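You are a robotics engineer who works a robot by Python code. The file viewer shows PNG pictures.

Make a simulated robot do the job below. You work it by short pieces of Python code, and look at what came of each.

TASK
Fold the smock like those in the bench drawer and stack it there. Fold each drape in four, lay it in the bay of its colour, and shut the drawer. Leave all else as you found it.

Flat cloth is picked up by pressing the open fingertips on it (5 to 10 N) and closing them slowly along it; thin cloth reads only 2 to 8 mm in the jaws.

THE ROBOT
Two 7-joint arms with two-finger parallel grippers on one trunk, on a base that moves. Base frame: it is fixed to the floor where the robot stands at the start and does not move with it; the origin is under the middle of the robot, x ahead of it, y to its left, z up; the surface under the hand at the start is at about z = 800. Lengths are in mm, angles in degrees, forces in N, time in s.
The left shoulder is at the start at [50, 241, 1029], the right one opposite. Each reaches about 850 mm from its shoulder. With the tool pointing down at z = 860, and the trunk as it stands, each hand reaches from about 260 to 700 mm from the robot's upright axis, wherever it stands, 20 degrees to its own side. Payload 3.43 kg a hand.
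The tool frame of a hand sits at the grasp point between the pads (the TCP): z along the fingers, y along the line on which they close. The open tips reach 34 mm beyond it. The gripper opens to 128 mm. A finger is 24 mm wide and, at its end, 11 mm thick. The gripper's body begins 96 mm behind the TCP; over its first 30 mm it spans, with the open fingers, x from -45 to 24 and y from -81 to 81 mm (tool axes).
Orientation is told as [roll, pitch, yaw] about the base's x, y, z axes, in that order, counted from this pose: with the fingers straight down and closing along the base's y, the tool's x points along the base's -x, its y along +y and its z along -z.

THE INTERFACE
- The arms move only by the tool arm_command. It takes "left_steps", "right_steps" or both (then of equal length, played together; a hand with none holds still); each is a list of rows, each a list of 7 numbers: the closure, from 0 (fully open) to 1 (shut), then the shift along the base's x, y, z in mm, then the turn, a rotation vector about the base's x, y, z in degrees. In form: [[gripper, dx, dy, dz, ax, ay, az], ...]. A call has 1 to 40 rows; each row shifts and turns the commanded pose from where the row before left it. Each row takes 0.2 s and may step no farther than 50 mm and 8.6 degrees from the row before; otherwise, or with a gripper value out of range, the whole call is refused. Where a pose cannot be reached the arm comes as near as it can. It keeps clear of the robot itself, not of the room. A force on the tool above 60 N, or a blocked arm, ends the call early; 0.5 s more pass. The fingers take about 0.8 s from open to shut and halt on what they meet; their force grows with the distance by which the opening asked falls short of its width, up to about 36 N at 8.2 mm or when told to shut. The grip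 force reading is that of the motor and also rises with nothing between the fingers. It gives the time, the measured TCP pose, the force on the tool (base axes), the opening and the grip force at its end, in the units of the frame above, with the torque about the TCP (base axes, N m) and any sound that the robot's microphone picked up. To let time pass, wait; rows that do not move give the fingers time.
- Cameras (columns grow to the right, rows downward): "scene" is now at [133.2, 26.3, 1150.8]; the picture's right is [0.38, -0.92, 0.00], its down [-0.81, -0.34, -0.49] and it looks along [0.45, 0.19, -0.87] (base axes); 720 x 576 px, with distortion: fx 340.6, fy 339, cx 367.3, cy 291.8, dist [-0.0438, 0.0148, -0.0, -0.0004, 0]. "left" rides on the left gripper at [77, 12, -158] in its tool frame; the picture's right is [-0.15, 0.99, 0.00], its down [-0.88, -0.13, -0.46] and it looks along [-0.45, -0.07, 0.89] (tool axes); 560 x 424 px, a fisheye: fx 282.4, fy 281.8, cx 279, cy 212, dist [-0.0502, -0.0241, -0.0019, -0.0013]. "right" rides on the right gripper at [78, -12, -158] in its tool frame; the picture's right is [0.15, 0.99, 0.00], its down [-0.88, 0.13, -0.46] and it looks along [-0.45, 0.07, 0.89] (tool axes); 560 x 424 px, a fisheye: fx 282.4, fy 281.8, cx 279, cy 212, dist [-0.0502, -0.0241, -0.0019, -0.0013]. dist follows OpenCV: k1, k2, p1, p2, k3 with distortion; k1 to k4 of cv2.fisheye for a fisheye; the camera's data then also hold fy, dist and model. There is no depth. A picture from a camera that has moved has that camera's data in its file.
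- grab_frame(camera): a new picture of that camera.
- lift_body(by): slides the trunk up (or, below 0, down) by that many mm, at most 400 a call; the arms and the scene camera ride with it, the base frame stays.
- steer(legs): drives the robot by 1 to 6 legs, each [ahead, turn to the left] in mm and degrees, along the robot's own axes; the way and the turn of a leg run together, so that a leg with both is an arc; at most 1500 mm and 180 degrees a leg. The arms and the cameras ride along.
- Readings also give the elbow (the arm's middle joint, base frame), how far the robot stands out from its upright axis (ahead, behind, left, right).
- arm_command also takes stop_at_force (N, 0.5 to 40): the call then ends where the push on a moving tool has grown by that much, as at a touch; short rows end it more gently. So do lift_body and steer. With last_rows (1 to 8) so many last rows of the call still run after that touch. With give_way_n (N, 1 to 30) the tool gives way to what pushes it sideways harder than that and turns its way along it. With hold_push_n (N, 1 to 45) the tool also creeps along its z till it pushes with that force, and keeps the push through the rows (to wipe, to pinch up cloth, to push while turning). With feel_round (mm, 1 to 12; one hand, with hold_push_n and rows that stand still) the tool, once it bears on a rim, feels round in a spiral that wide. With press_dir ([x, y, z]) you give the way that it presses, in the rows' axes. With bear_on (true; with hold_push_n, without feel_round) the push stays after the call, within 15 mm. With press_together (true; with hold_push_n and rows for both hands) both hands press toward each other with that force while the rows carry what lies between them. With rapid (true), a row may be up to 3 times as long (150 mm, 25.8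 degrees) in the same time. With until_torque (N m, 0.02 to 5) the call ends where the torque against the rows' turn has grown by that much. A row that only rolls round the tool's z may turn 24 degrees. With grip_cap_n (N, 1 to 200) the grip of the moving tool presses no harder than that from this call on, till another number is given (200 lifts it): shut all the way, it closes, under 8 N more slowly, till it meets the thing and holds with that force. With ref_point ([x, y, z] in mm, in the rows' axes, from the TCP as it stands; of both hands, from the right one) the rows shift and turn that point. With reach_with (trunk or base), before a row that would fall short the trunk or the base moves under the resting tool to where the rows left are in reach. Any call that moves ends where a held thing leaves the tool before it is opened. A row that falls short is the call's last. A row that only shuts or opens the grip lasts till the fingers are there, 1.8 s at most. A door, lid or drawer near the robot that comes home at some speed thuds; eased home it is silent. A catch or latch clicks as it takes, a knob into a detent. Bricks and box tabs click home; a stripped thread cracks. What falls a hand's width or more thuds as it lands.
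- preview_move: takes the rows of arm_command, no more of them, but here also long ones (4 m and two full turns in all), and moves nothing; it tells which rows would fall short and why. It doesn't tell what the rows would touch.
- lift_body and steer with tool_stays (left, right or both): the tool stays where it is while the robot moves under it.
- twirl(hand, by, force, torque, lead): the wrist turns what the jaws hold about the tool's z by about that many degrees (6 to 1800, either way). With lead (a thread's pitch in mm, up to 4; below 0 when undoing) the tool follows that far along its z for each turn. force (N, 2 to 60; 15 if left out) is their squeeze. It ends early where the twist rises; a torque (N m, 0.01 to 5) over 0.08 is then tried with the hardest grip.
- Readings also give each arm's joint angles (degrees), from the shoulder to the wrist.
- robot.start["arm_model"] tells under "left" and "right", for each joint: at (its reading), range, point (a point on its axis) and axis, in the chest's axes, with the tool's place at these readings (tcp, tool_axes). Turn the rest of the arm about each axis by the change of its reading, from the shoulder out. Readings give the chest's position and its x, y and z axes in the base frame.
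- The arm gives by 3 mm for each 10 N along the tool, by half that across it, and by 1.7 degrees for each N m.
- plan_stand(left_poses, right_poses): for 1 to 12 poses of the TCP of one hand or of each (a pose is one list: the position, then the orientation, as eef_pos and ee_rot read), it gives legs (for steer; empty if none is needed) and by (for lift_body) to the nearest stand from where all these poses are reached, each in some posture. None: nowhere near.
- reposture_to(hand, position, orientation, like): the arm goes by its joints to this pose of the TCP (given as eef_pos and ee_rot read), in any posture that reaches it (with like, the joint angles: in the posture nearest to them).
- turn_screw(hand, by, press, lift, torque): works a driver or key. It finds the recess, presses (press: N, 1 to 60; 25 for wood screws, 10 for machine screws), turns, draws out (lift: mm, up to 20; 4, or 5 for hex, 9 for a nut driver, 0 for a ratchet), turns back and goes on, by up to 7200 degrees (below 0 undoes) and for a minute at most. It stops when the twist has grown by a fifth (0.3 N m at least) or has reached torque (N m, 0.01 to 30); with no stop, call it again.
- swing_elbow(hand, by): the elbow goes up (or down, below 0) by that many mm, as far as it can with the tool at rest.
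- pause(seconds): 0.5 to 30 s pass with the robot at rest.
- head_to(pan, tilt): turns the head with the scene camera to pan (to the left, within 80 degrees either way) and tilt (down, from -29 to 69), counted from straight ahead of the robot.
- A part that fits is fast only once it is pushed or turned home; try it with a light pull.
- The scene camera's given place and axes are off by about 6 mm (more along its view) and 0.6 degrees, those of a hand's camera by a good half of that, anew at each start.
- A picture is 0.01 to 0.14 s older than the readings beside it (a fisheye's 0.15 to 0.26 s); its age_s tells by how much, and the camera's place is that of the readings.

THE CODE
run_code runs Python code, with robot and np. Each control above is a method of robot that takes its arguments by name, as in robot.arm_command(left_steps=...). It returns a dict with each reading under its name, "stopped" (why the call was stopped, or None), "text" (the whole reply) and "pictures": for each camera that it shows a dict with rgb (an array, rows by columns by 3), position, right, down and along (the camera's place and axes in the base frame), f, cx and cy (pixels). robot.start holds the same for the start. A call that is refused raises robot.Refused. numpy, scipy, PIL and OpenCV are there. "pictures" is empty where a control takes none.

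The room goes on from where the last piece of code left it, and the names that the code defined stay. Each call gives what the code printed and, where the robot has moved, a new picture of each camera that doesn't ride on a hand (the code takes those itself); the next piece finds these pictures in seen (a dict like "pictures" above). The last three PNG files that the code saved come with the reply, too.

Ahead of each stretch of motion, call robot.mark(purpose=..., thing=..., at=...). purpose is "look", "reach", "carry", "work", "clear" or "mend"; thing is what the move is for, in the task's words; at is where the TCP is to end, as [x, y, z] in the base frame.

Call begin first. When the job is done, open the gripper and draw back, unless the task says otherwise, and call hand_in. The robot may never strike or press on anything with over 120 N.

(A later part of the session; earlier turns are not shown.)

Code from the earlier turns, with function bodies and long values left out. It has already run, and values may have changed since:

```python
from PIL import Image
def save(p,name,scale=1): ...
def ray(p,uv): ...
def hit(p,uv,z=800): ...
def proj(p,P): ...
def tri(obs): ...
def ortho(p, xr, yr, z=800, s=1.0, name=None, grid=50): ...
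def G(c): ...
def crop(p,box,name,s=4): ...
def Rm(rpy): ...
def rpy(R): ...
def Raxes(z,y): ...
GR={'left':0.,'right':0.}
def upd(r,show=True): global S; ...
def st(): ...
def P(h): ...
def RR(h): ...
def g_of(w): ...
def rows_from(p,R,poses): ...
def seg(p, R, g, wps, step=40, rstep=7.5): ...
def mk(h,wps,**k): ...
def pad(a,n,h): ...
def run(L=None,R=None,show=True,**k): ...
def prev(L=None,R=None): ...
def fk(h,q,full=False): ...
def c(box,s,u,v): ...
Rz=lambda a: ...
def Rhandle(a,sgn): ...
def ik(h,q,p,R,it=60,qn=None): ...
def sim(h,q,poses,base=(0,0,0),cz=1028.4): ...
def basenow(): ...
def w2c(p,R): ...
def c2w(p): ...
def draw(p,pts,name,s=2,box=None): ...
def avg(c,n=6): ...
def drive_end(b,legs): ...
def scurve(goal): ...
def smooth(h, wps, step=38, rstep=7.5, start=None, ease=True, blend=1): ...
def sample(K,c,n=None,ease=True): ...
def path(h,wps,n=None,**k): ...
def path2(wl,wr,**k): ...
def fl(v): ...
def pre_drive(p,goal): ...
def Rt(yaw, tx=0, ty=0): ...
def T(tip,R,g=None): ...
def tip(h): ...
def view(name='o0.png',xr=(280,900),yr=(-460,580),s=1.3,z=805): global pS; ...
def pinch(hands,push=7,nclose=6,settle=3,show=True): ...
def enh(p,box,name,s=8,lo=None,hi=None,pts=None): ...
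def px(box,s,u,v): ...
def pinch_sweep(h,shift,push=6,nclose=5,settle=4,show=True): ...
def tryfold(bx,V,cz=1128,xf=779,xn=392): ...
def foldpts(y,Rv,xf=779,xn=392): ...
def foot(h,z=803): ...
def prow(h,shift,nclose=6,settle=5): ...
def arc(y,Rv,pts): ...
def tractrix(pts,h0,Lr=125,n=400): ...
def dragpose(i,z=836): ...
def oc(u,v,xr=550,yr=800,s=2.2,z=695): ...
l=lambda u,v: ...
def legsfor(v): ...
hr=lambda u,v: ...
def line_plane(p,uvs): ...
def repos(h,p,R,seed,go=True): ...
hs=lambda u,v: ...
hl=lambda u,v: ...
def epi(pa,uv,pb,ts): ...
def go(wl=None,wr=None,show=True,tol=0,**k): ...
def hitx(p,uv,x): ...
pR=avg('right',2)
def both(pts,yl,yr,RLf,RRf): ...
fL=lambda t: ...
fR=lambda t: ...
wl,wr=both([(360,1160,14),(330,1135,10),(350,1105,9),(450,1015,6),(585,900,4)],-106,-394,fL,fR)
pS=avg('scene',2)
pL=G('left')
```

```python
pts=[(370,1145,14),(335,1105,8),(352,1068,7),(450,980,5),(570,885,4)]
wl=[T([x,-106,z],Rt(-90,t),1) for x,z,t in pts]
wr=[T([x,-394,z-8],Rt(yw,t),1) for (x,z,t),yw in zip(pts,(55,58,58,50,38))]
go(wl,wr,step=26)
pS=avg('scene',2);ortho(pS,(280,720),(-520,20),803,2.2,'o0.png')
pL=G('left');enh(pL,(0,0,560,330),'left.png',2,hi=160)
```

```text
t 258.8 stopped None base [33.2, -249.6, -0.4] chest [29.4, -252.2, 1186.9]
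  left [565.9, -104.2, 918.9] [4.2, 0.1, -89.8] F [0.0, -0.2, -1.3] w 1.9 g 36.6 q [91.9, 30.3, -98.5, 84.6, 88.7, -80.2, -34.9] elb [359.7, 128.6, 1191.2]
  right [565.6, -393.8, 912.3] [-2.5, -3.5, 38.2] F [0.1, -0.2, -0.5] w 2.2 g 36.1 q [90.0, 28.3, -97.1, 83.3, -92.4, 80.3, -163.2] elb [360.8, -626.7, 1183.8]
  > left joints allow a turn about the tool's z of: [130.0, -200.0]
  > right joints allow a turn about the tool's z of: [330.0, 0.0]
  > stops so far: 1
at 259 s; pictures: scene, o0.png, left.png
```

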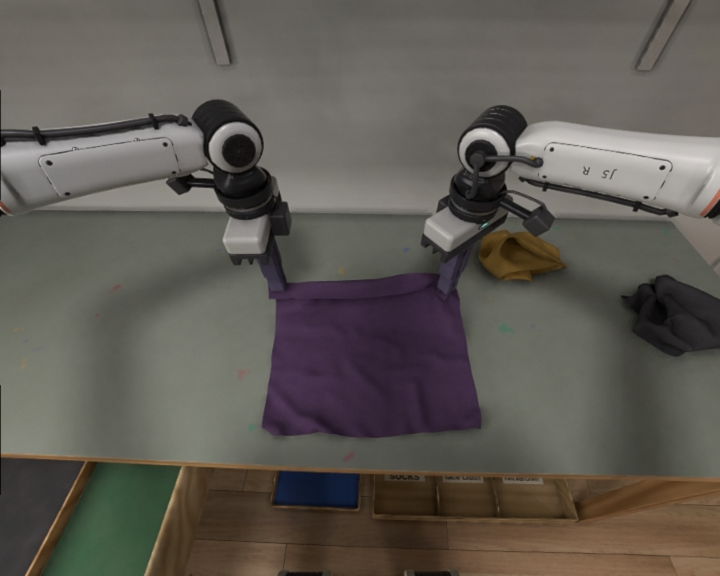

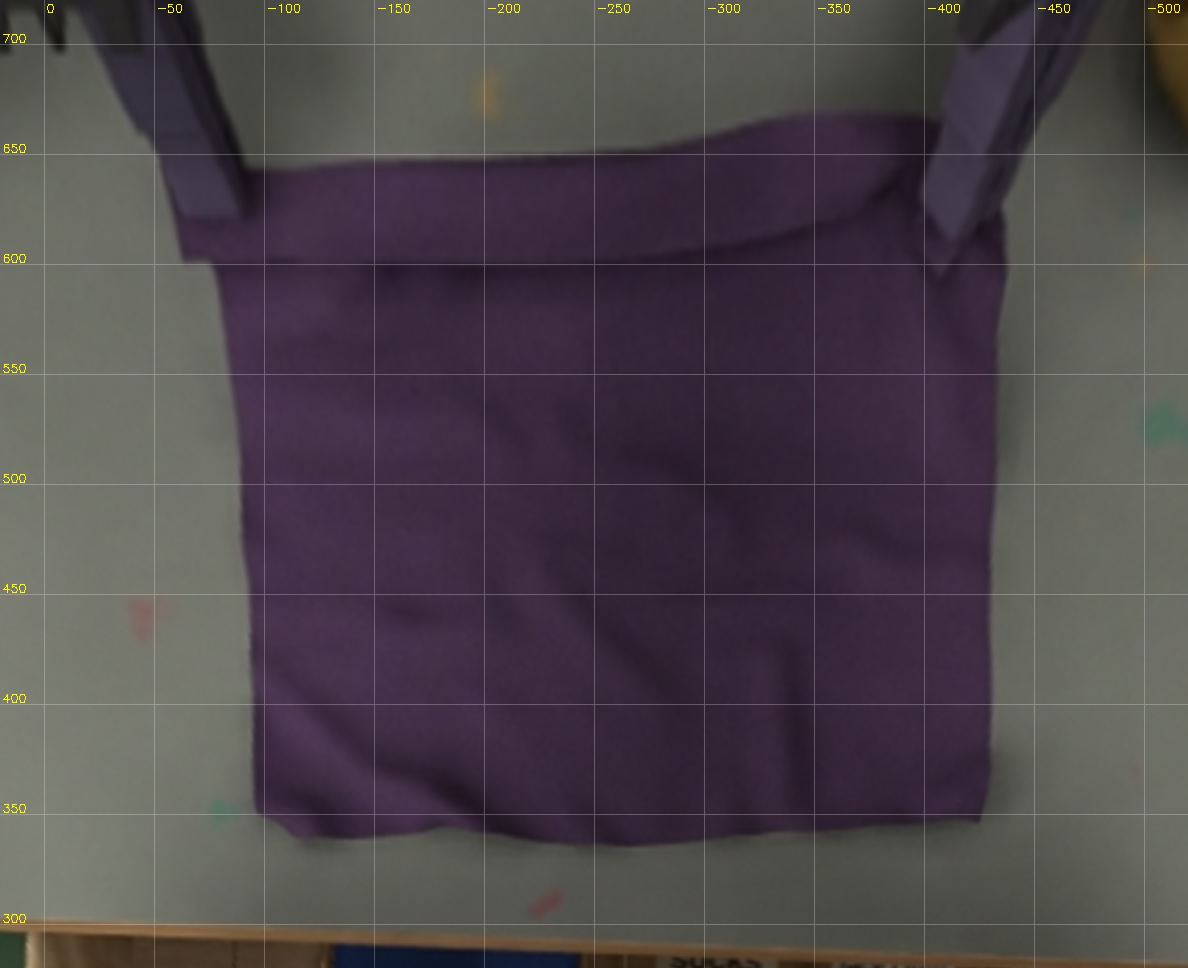

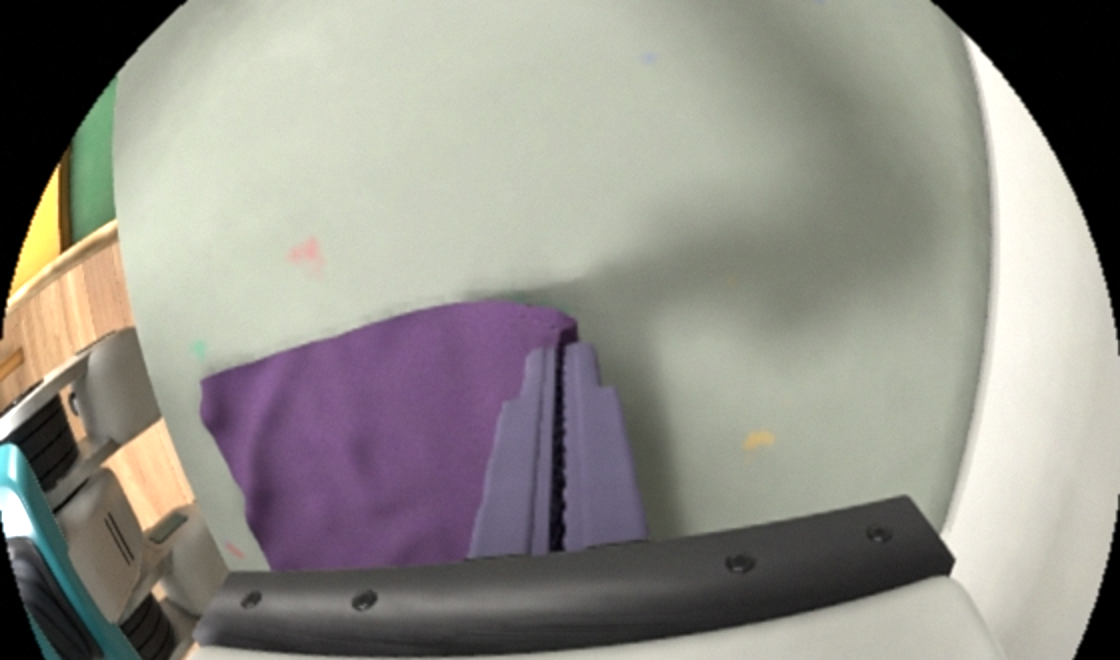

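```python
robot.mark(purpose="work", thing="purple drape, first fold", at=[372,-108,845])
pts=[(520,882),(440,862),(392,832),(374,813)]
wl=[T([x,-107,z],Rt(-90,0),1) for x,z in pts]
wr=[T([x,y,z],Rt(yw,0),1) for (x,z),yw,y in zip(pts,(45,60,66,70),(-397,-401,-404,-405))]
go(wl,wr,step=24)
pS=avg('scene',2);ortho(pS,(280,620),(-520,20),803,2.4,'o0.png')
pL=G('left');enh(pL,(100,40,500,300),'left.png',3,hi=160)
pR=G('right');enh(pR,(60,40,460,300),'right.png',3,hi=160)
```

```text
t 261.6 stopped None base [33.2, -249.6, -0.4] chest [28.9, -253.1, 1187.5]
  left [378.1, -109.8, 848.2] [-0.2, -0.2, -89.8] F [0.1, -0.6, 0.8] w 1.9 g 36.2 q [85.5, 41.5, -106.3, 122.4, 76.7, -75.5, -6.5] elb [324.1, 176.5, 1163.3]
  right [374.8, -404.6, 846.3] [0.3, 0.3, 70.0] F [0.2, -0.4, 0.0] w 2.2 g 35.9 q [84.3, 42.1, -105.1, 122.3, -103.6, 76.7, -168.0] elb [317.1, -691.1, 1158.6]
  > left joints allow a turn about the tool's z of: [170.0, -180.0]
  > right joints allow a turn about the tool's z of: [350.0, 0.0]
  > stops so far: 1
at 262 s; pictures: scene, o0.png, left.png, right.png
```

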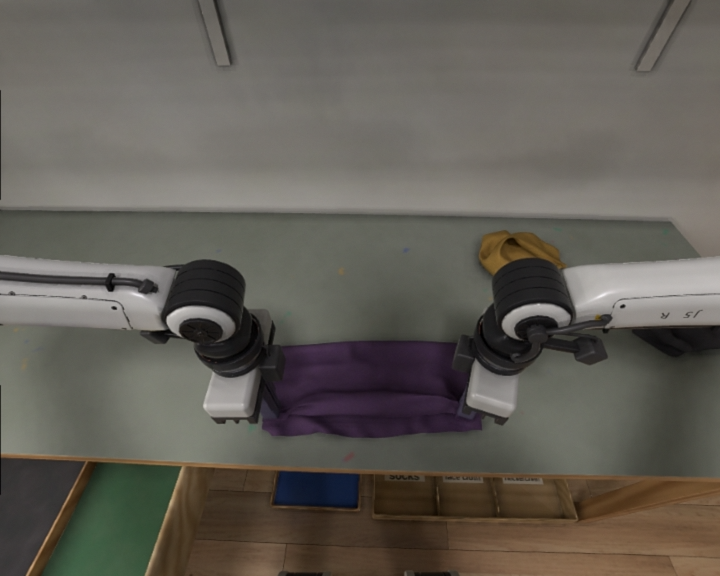

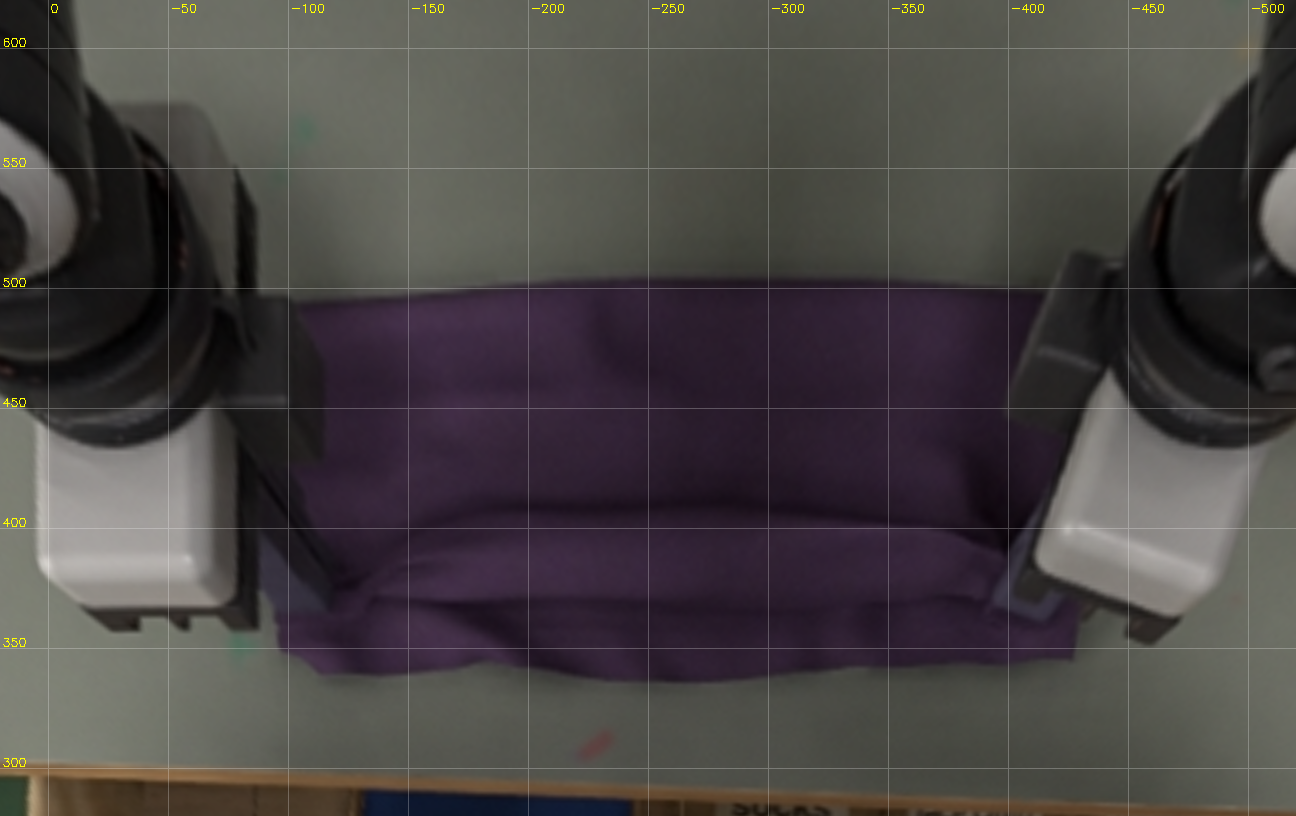

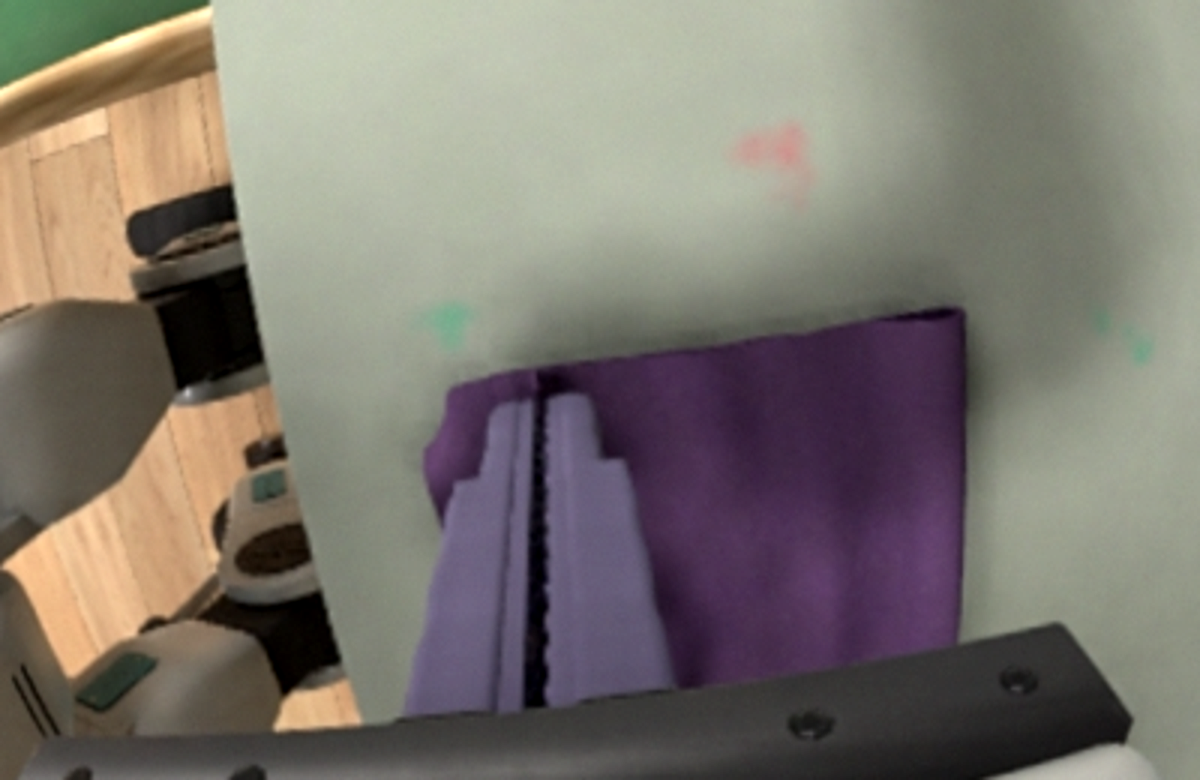

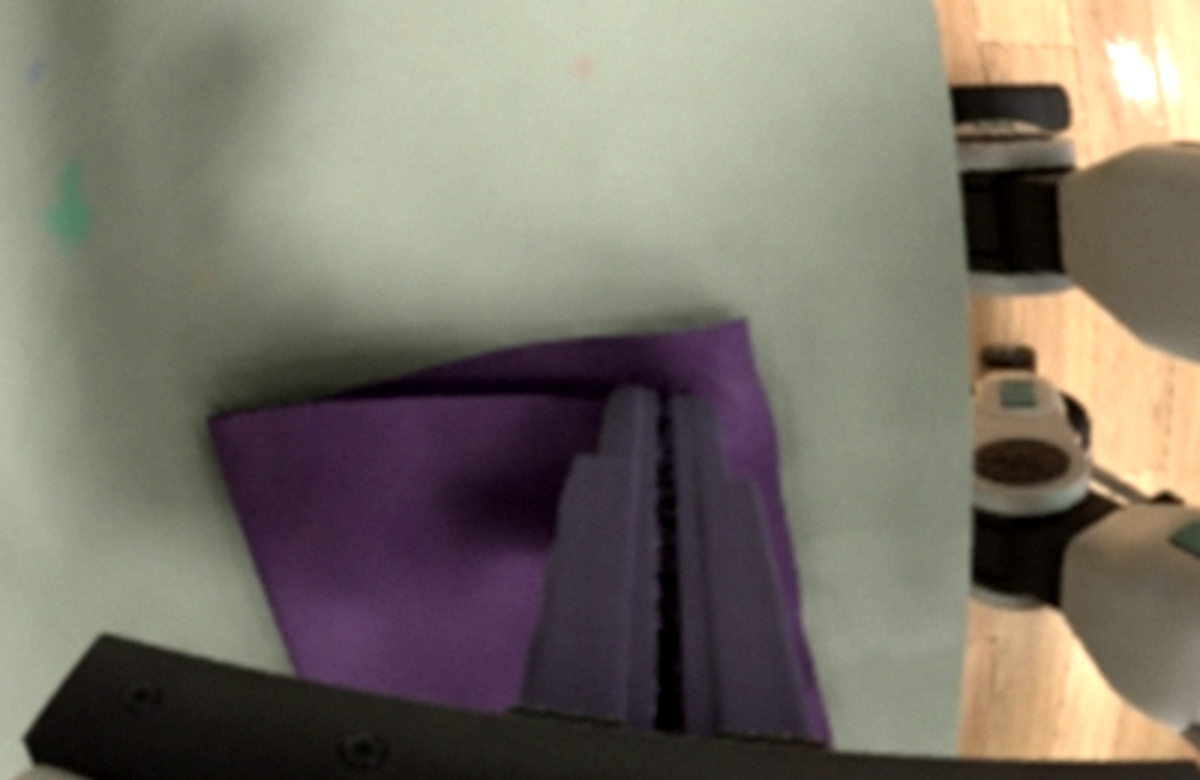

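```python
robot.mark(purpose="clear", thing="purple drape", at=[400,-30,900])
g=g_of(26)
run([[1,-2,0,-4,0,0,0],[g,-5,0,0,0,0,0],[g,-8,0,0,0,0,0],[g,-10,0,2,0,0,0]],[[1,-2,-3,-2,0,0,0],[g,-5,-2,0,0,0,0],[g,-8,-2,0,0,0,0],[g,-10,-2,2,0,0,0]],show=False)
go([(P('left')+[0,5,30],None,None),([410,0,905],Rt(-45),g_of(32))],[(P('right')+[0,-5,30],None,None),([410,-520,905],Rt(10),g_of(32))])
def oview(xr,yr,s=2.4,z=803,name='o0.png',n=2,gain=None):
    global pS
    pS=avg('scene',n);im=ortho(pS,xr,yr,z,s,None).astype(float)
    if gain: im=np.clip(im*gain,0,255)
    Image.fromarray(im.astype(np.uint8)).save(name)
oview((280,620),(-520,20),gain=1.7)
```

```text
t 266.5 stopped None base [33.2, -249.6, -0.4] chest [28.7, -253.7, 1186.2]
  left [409.4, -0.2, 903.8] [0.1, 0.3, -45.2] F [-0.5, -0.5, 0.5] w 31.5 g 0.1 q [92.5, 61.1, -102.1, 121.5, 85.8, -81.2, 15.7] elb [250.1, 248.8, 1188.5]
  right [411.0, -518.6, 903.8] [0.5, 0.0, 10.0] F [0.5, 0.6, 0.1] w 32.4 g 0.1 q [91.2, 62.7, -100.5, 120.5, -93.9, 81.3, -132.3] elb [235.0, -759.5, 1187.8]
  > left joints allow a turn about the tool's z of: [180.0, -150.0]
  > right joints allow a turn about the tool's z of: [300.0, -40.0]
  > stops so far: 1
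at 266 s; pictures: scene, o0.png
```

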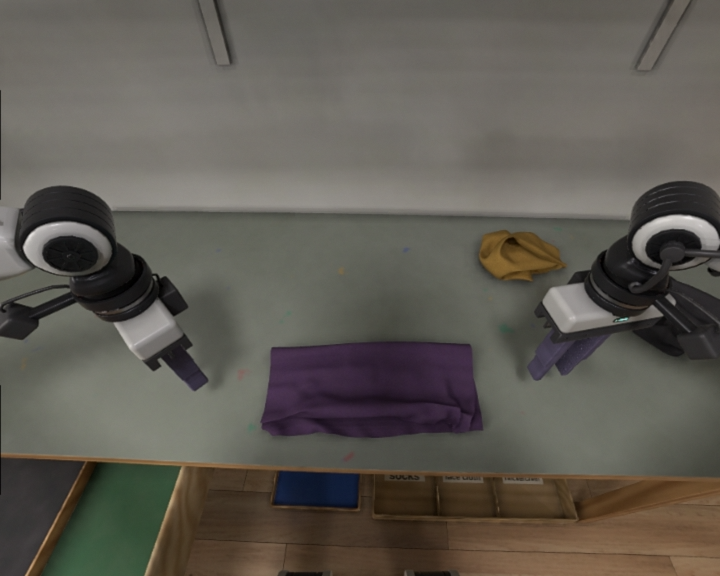

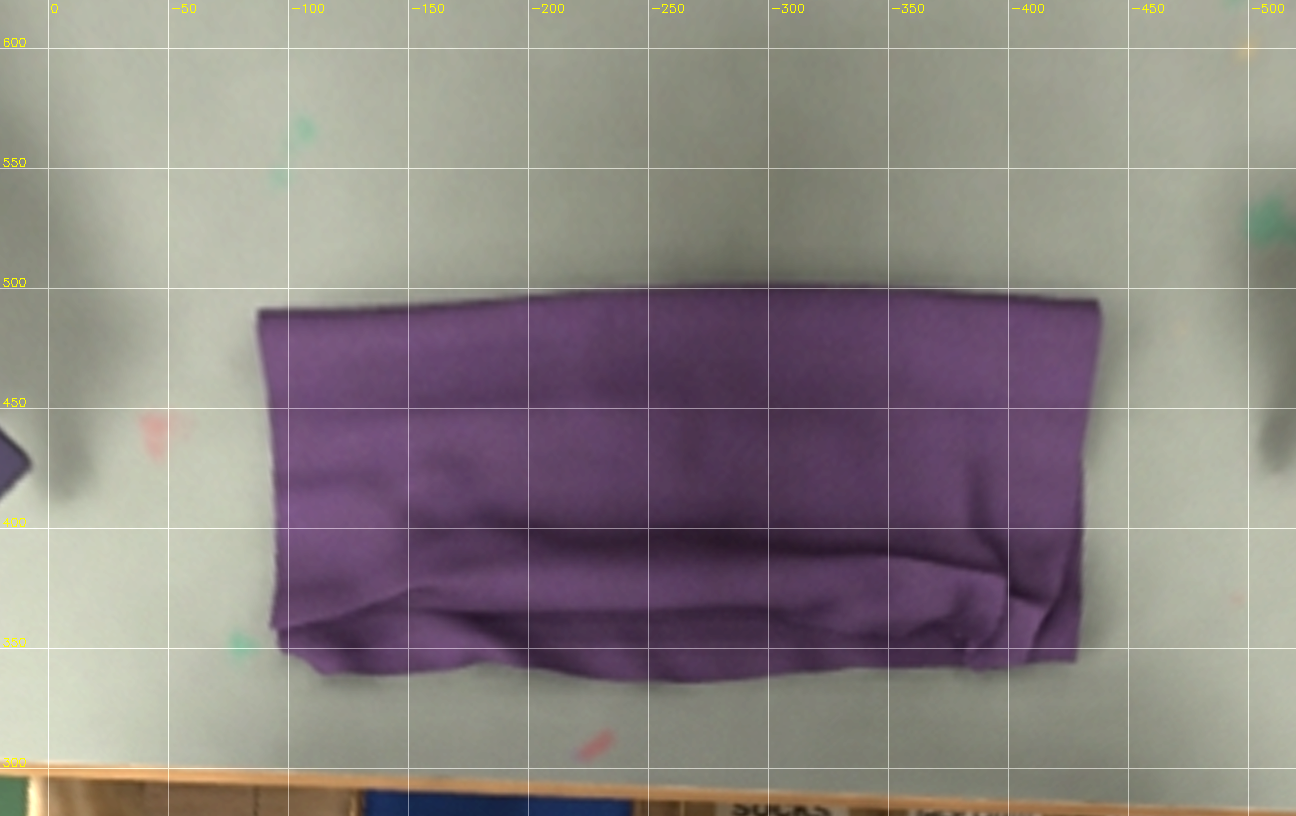

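```python
pS=avg('scene',4);pR=avg('right',3);pL=avg('left',3)
enh(pS,(255,375,495,445),'c0.png',6,hi=100)
enh(pR,(330,60,560,260),'right.png',5,hi=120)
enh(pL,(0,60,300,300),'left.png',4,hi=120)
```

```text
at 266 s; pictures: c0.png, right.png, left.png
```

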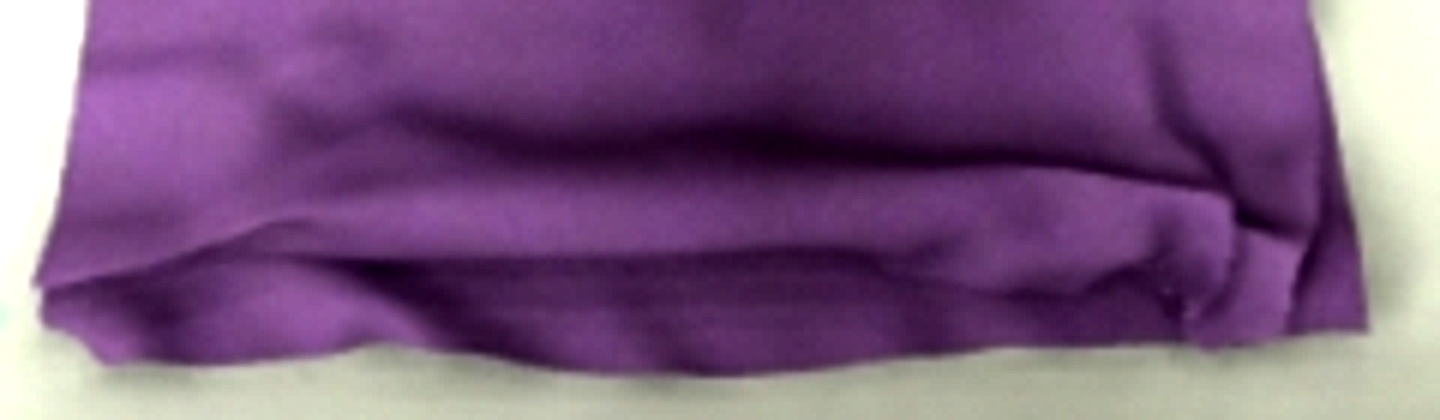

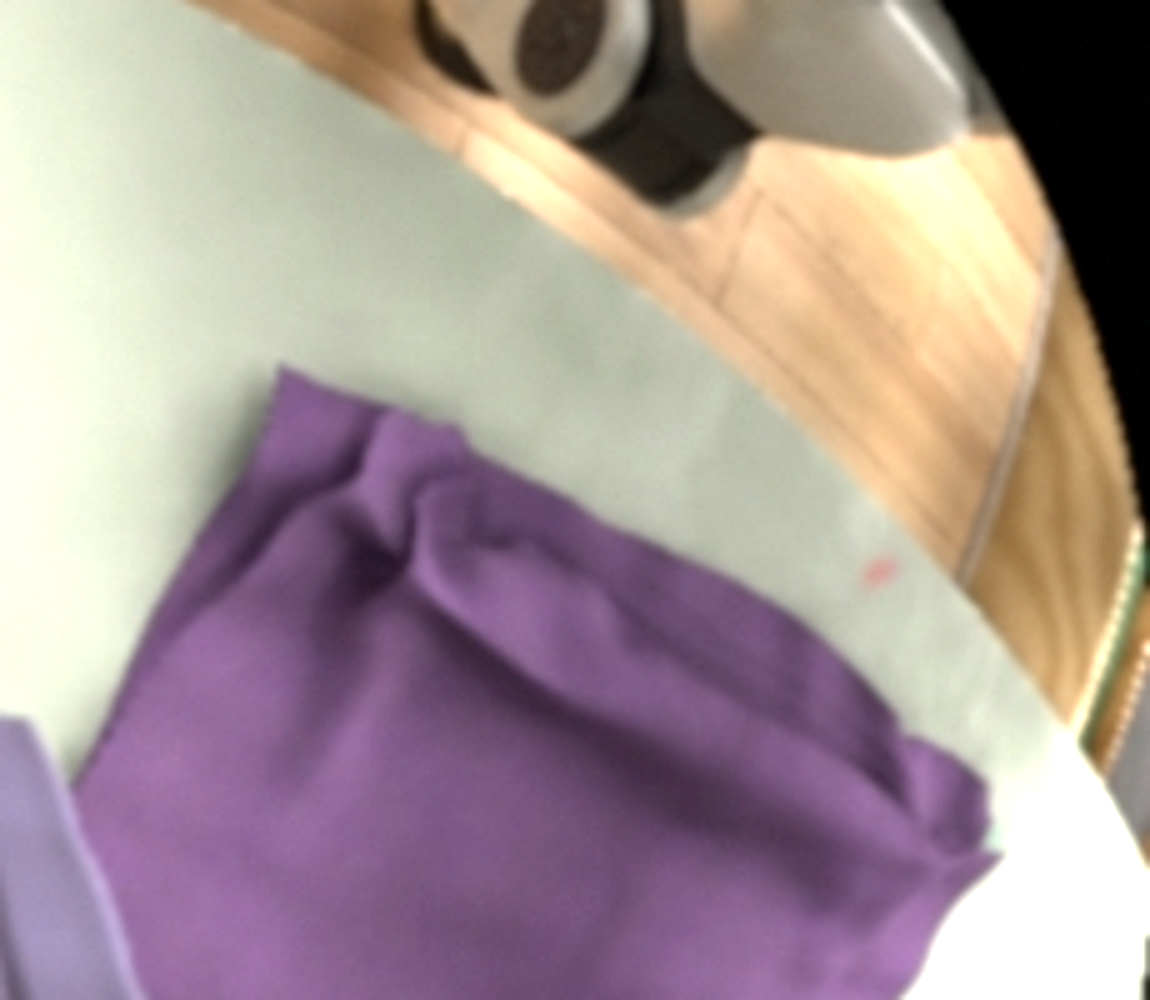

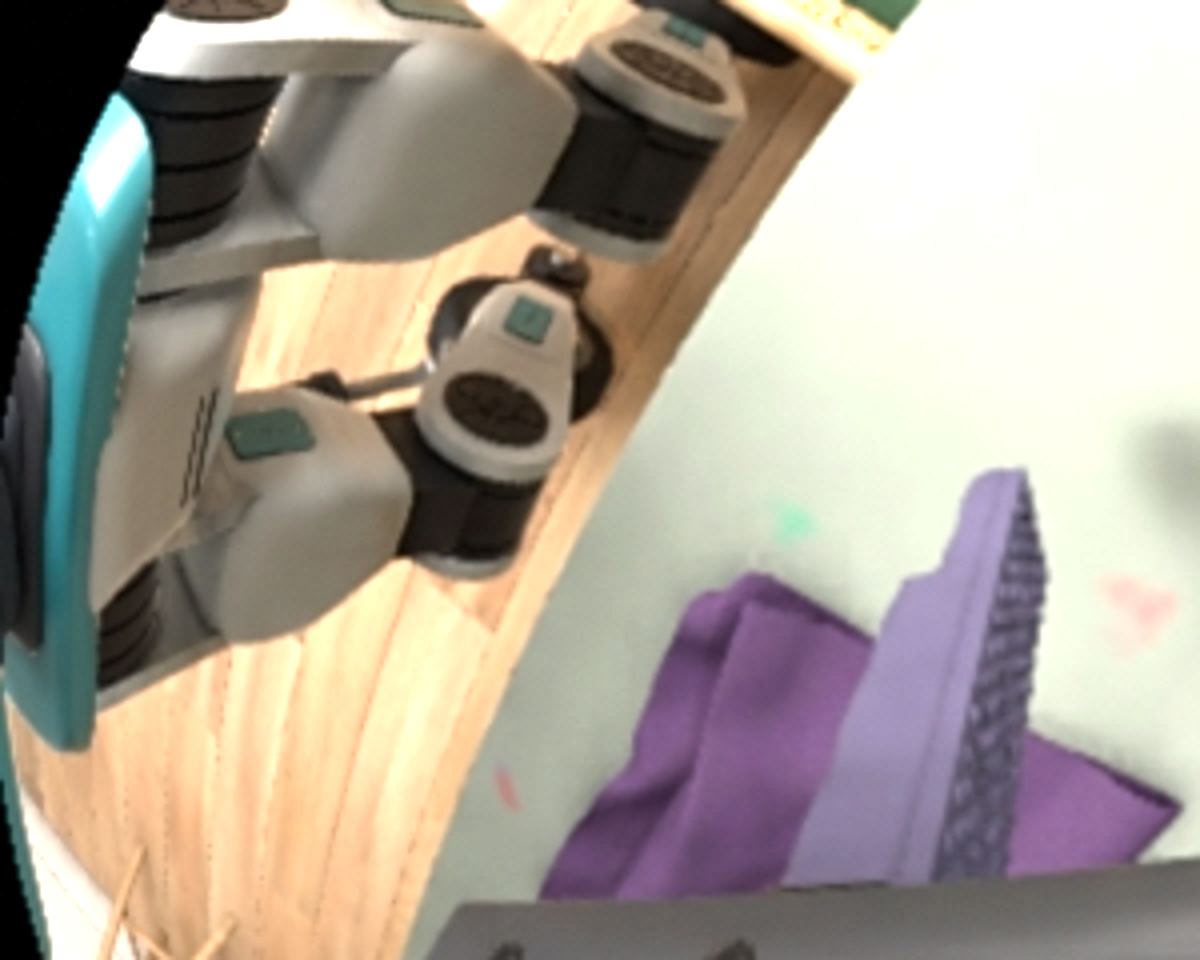

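```python
robot.mark(purpose="reach", thing="purple drape's right end", at=[396,-406,836])
go(None,[T([396,-420,850],Rt(0),g_of(32)),T([396,-406,828],Rt(0))],step=30)
pR=avg('right',3);enh(pR,(200,90,400,250),'right.png',6,hi=130,pts=foot('right',802))
```

```text
t 268.2 stopped None base [33.2, -249.6, -0.4] chest [28.8, -253.6, 1186.3]
  left [409.5, -0.2, 903.8] [0.1, 0.3, -45.2] F [0.5, 1.3, -0.3] w 31.5 g 0.0 q [92.5, 61.1, -102.1, 121.5, 85.8, -81.2, 15.7] elb [250.1, 248.8, 1188.5]
  right [396.1, -407.6, 864.2] [-0.1, 0.1, 0.1] F [0.3, 0.0, -0.6] w 32.4 g 0.1 q [85.8, 42.5, -102.4, 119.7, -100.3, 78.4, -101.8] elb [317.3, -688.9, 1162.1]
  > right joints allow a turn about the tool's z of: [280.0, -70.0]
  > stops so far: 1
at 268 s; pictures: scene, right.png
```

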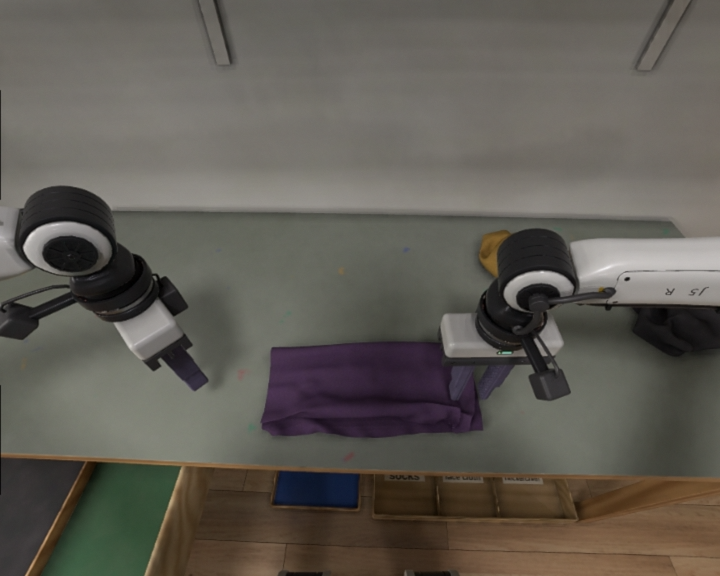

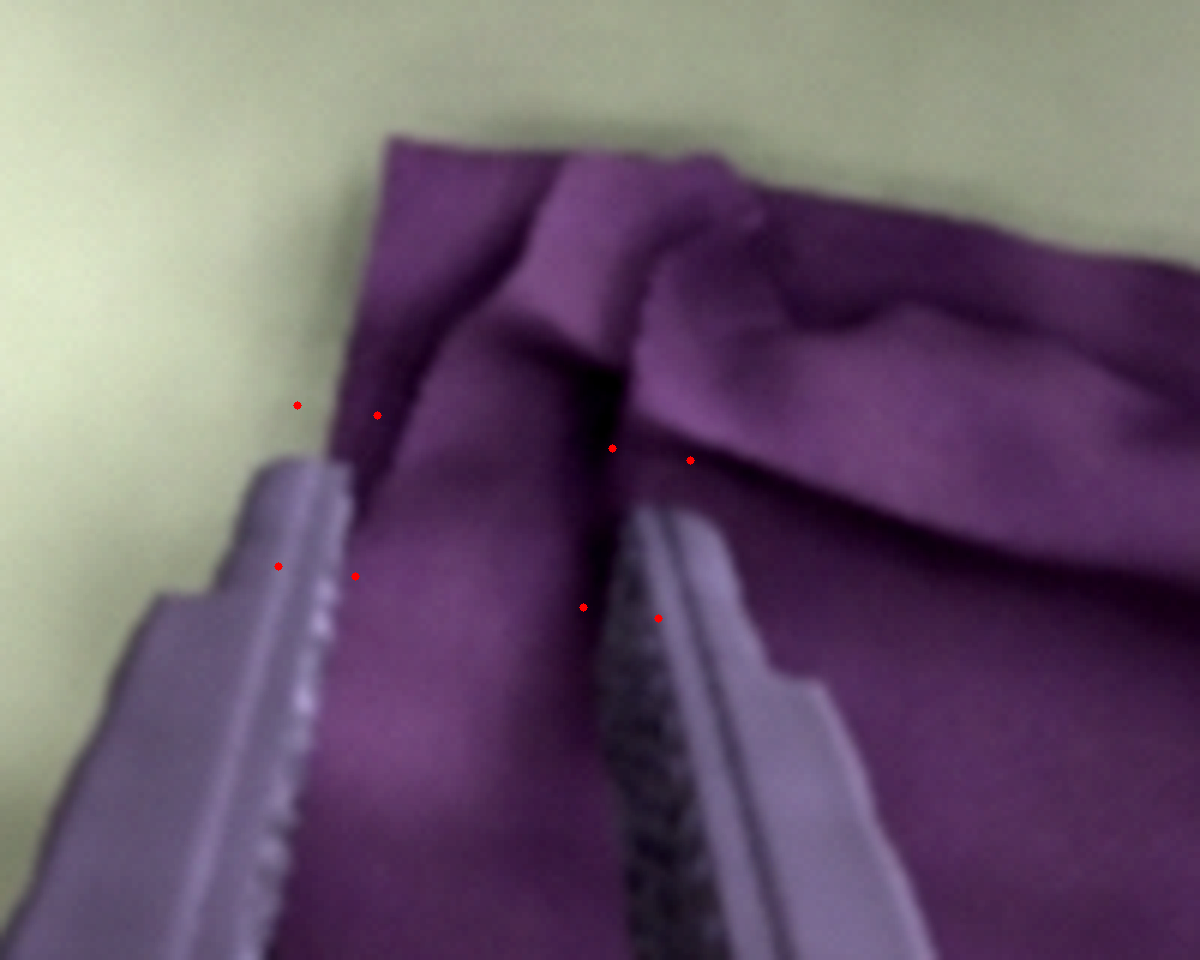

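```python
import inspect
st()
p=G('scene'); save(p,'s.png') if False else None
```

```text
t 268.2 stopped None base [33.2, -249.6, -0.4] chest [28.8, -253.6, 1186.3]
  left [409.5, -0.2, 903.8] [0.1, 0.3, -45.2] F [0.5, 1.3, -0.3] w 31.5 g 0.0 q [92.5, 61.1, -102.1, 121.5, 85.8, -81.2, 15.7] elb [250.1, 248.8, 1188.5]
  right [396.1, -407.6, 864.2] [-0.1, 0.1, 0.1] F [0.3, 0.0, -0.6] w 32.4 g 0.1 q [85.8, 42.5, -102.4, 119.7, -100.3, 78.4, -101.8] elb [317.3, -688.9, 1162.1]
  > right joints allow a turn about the tool's z of: [280.0, -70.0]
  > stops so far: 1
at 268 s; pictures: none, as the robot has not moved
```

```python
oview((250,900),(-1020,60),s=1.2,name='o0.png',n=3)
Image.fromarray(pS['rgb']).resize((1440,1152),Image.BICUBIC).save('s.png')
pR=avg('right',3)
enh(pR,(0,0,560,424),'r.png',s=2,pts=foot('right'))
```

```text
at 268 s; pictures: o0.png, s.png, r.png
```

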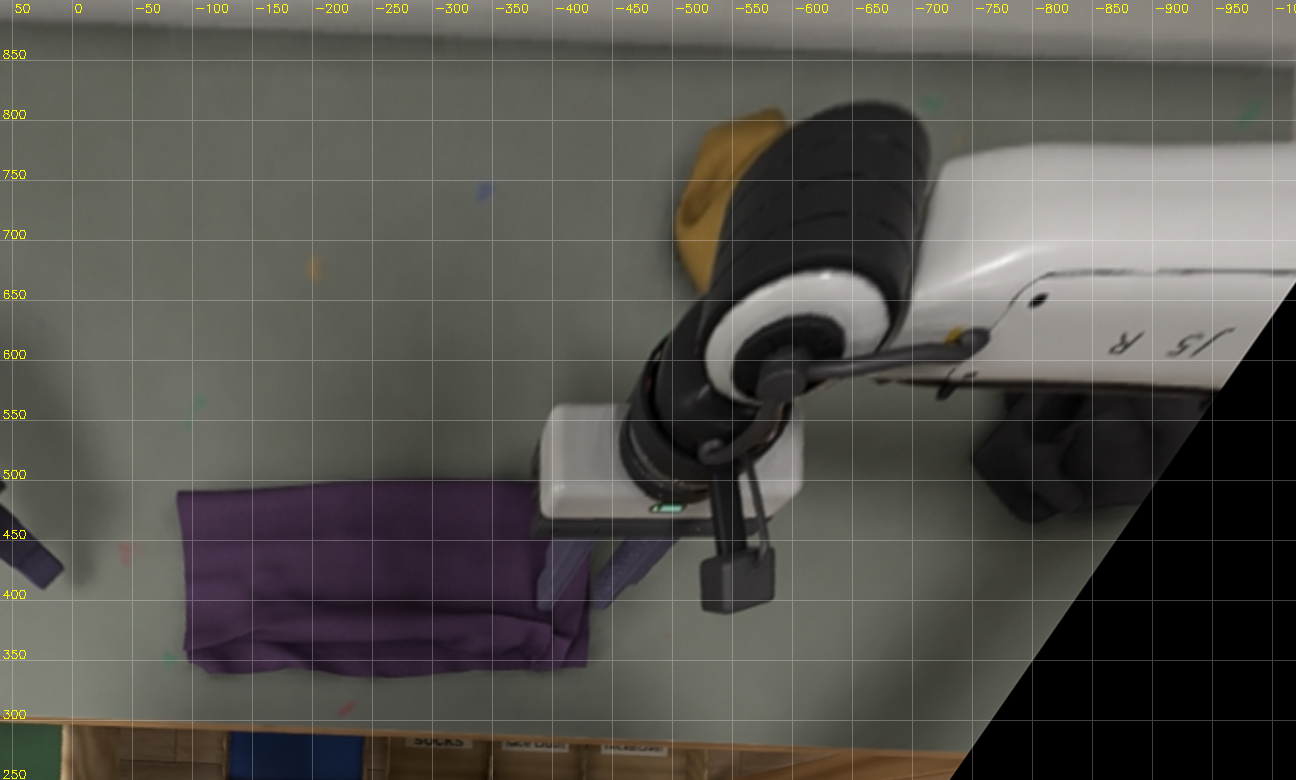

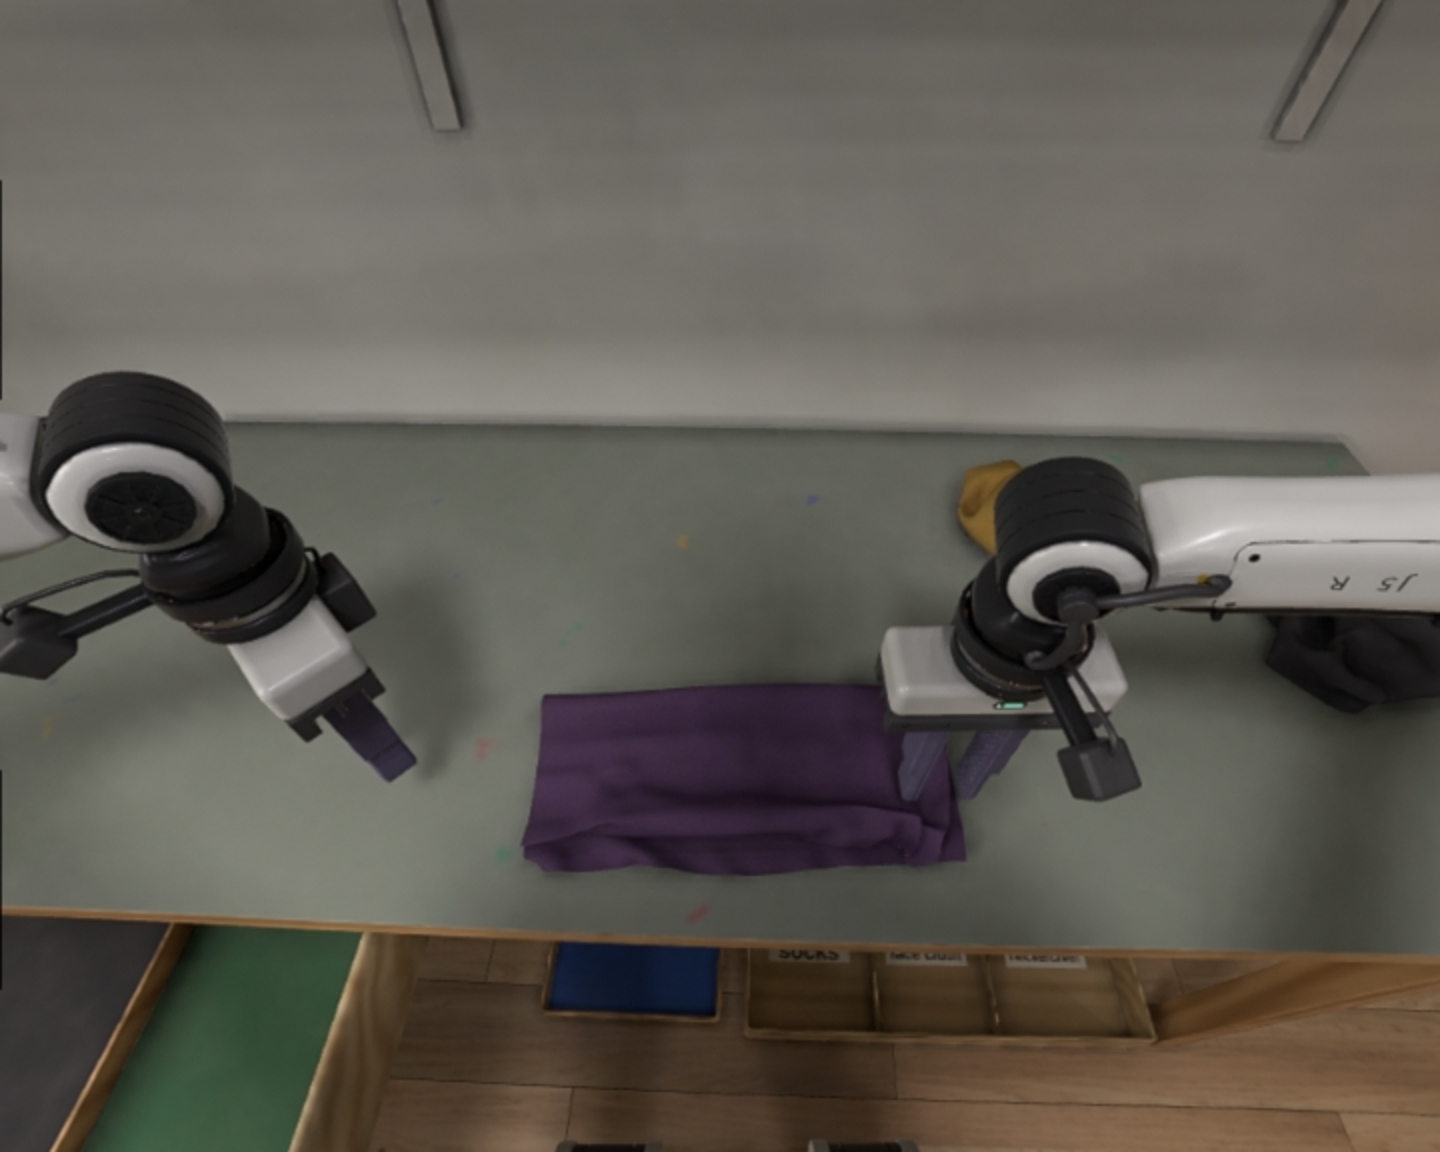

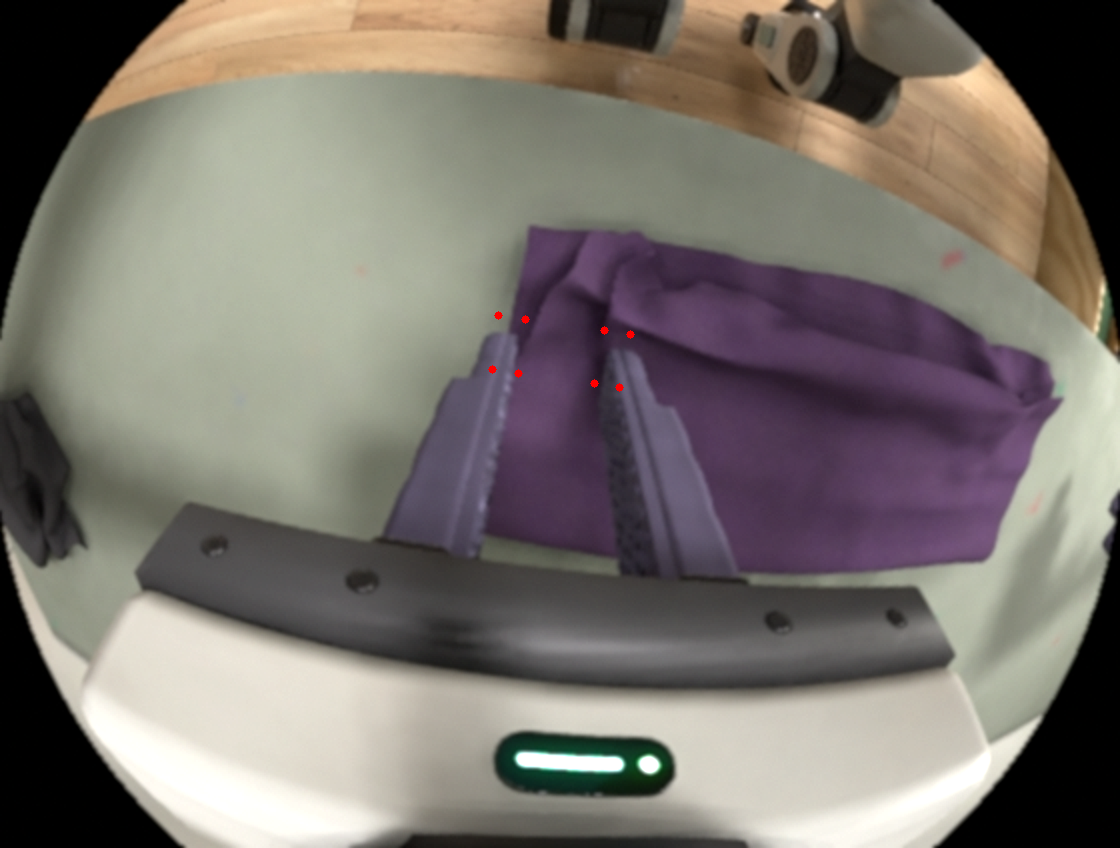

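```python
im=ortho(pR,(320,470),(-470,-330),804,7,None,grid=10).astype(float)
im=np.clip((im-30)*1.7,0,255).astype(np.uint8);Image.fromarray(im).save('r.png')
```

```text
at 268 s; pictures: r.png
```

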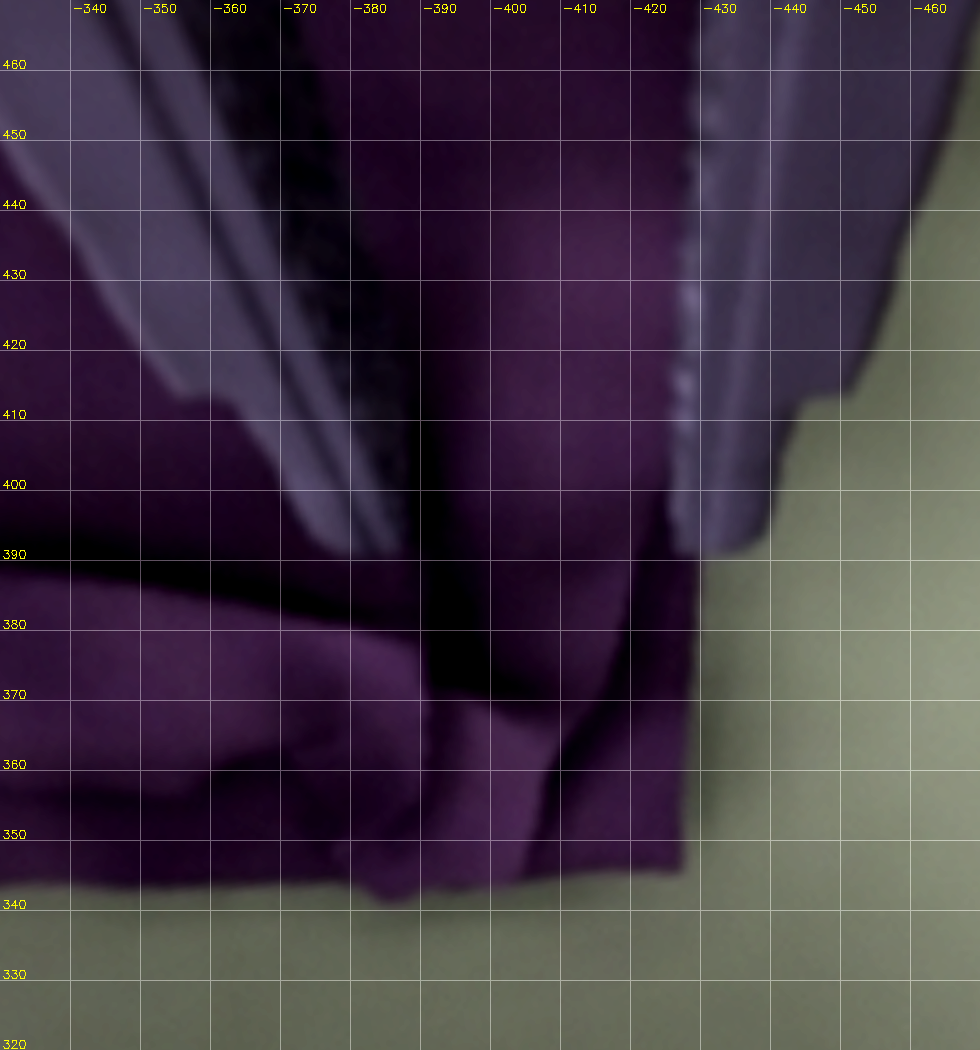

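```python
robot.mark(purpose='reach',thing='purple drape',at=[393,-404.5,838])
go(None,[(np.array([393,-404.5,840.]),Rt(0),GR['right'])],step=14)
r=pinch_sweep('right',[0,13,0],push=7,nclose=6,settle=4)
pR=avg('right',2);enh(pR,(130,60,430,300),'r.png',s=4)
```

```text
t 269.5 stopped None base [33.2, -249.6, -0.4] chest [28.7, -253.7, 1186.2]
  left [409.5, -0.2, 903.8] [0.1, 0.3, -45.2] F [-0.2, -0.5, 1.1] w 31.5 g 0.0 q [92.5, 61.1, -102.1, 121.5, 85.8, -81.1, 15.7] elb [250.1, 248.8, 1188.5]
  right [395.0, -404.9, 838.2] [0.0, 0.1, 0.1] F [0.5, -0.2, -0.2] w 32.4 g 0.0 q [82.8, 41.3, -104.1, 118.4, -103.9, 76.2, -101.1] elb [317.2, -685.8, 1148.7]
  > right joints allow a turn about the tool's z of: [280.0, -70.0]
  > stops so far: 1
t 271.9 stopped None base [33.2, -249.6, -0.4] chest [28.3, -253.8, 1186.3]
  left [409.2, -0.3, 904.0] [0.1, 0.2, -45.2] F [-0.9, 0.1, -0.4] w 31.5 g 0.0 q [92.5, 61.1, -102.2, 121.5, 85.8, -81.1, 15.7] elb [250.1, 248.8, 1188.5]
  right [394.3, -392.3, 835.4] [-0.1, -0.4, 0.2] F [-1.7, -2.5, 8.2] w 2.0 g 36.0 q [82.2, 38.9, -103.9, 117.5, -104.8, 76.4, -99.3] elb [328.5, -678.0, 1147.1]
  > right joints allow a turn about the tool's z of: [280.0, -70.0]
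  > stops so far: 1
at 272 s; pictures: scene, r.png
```

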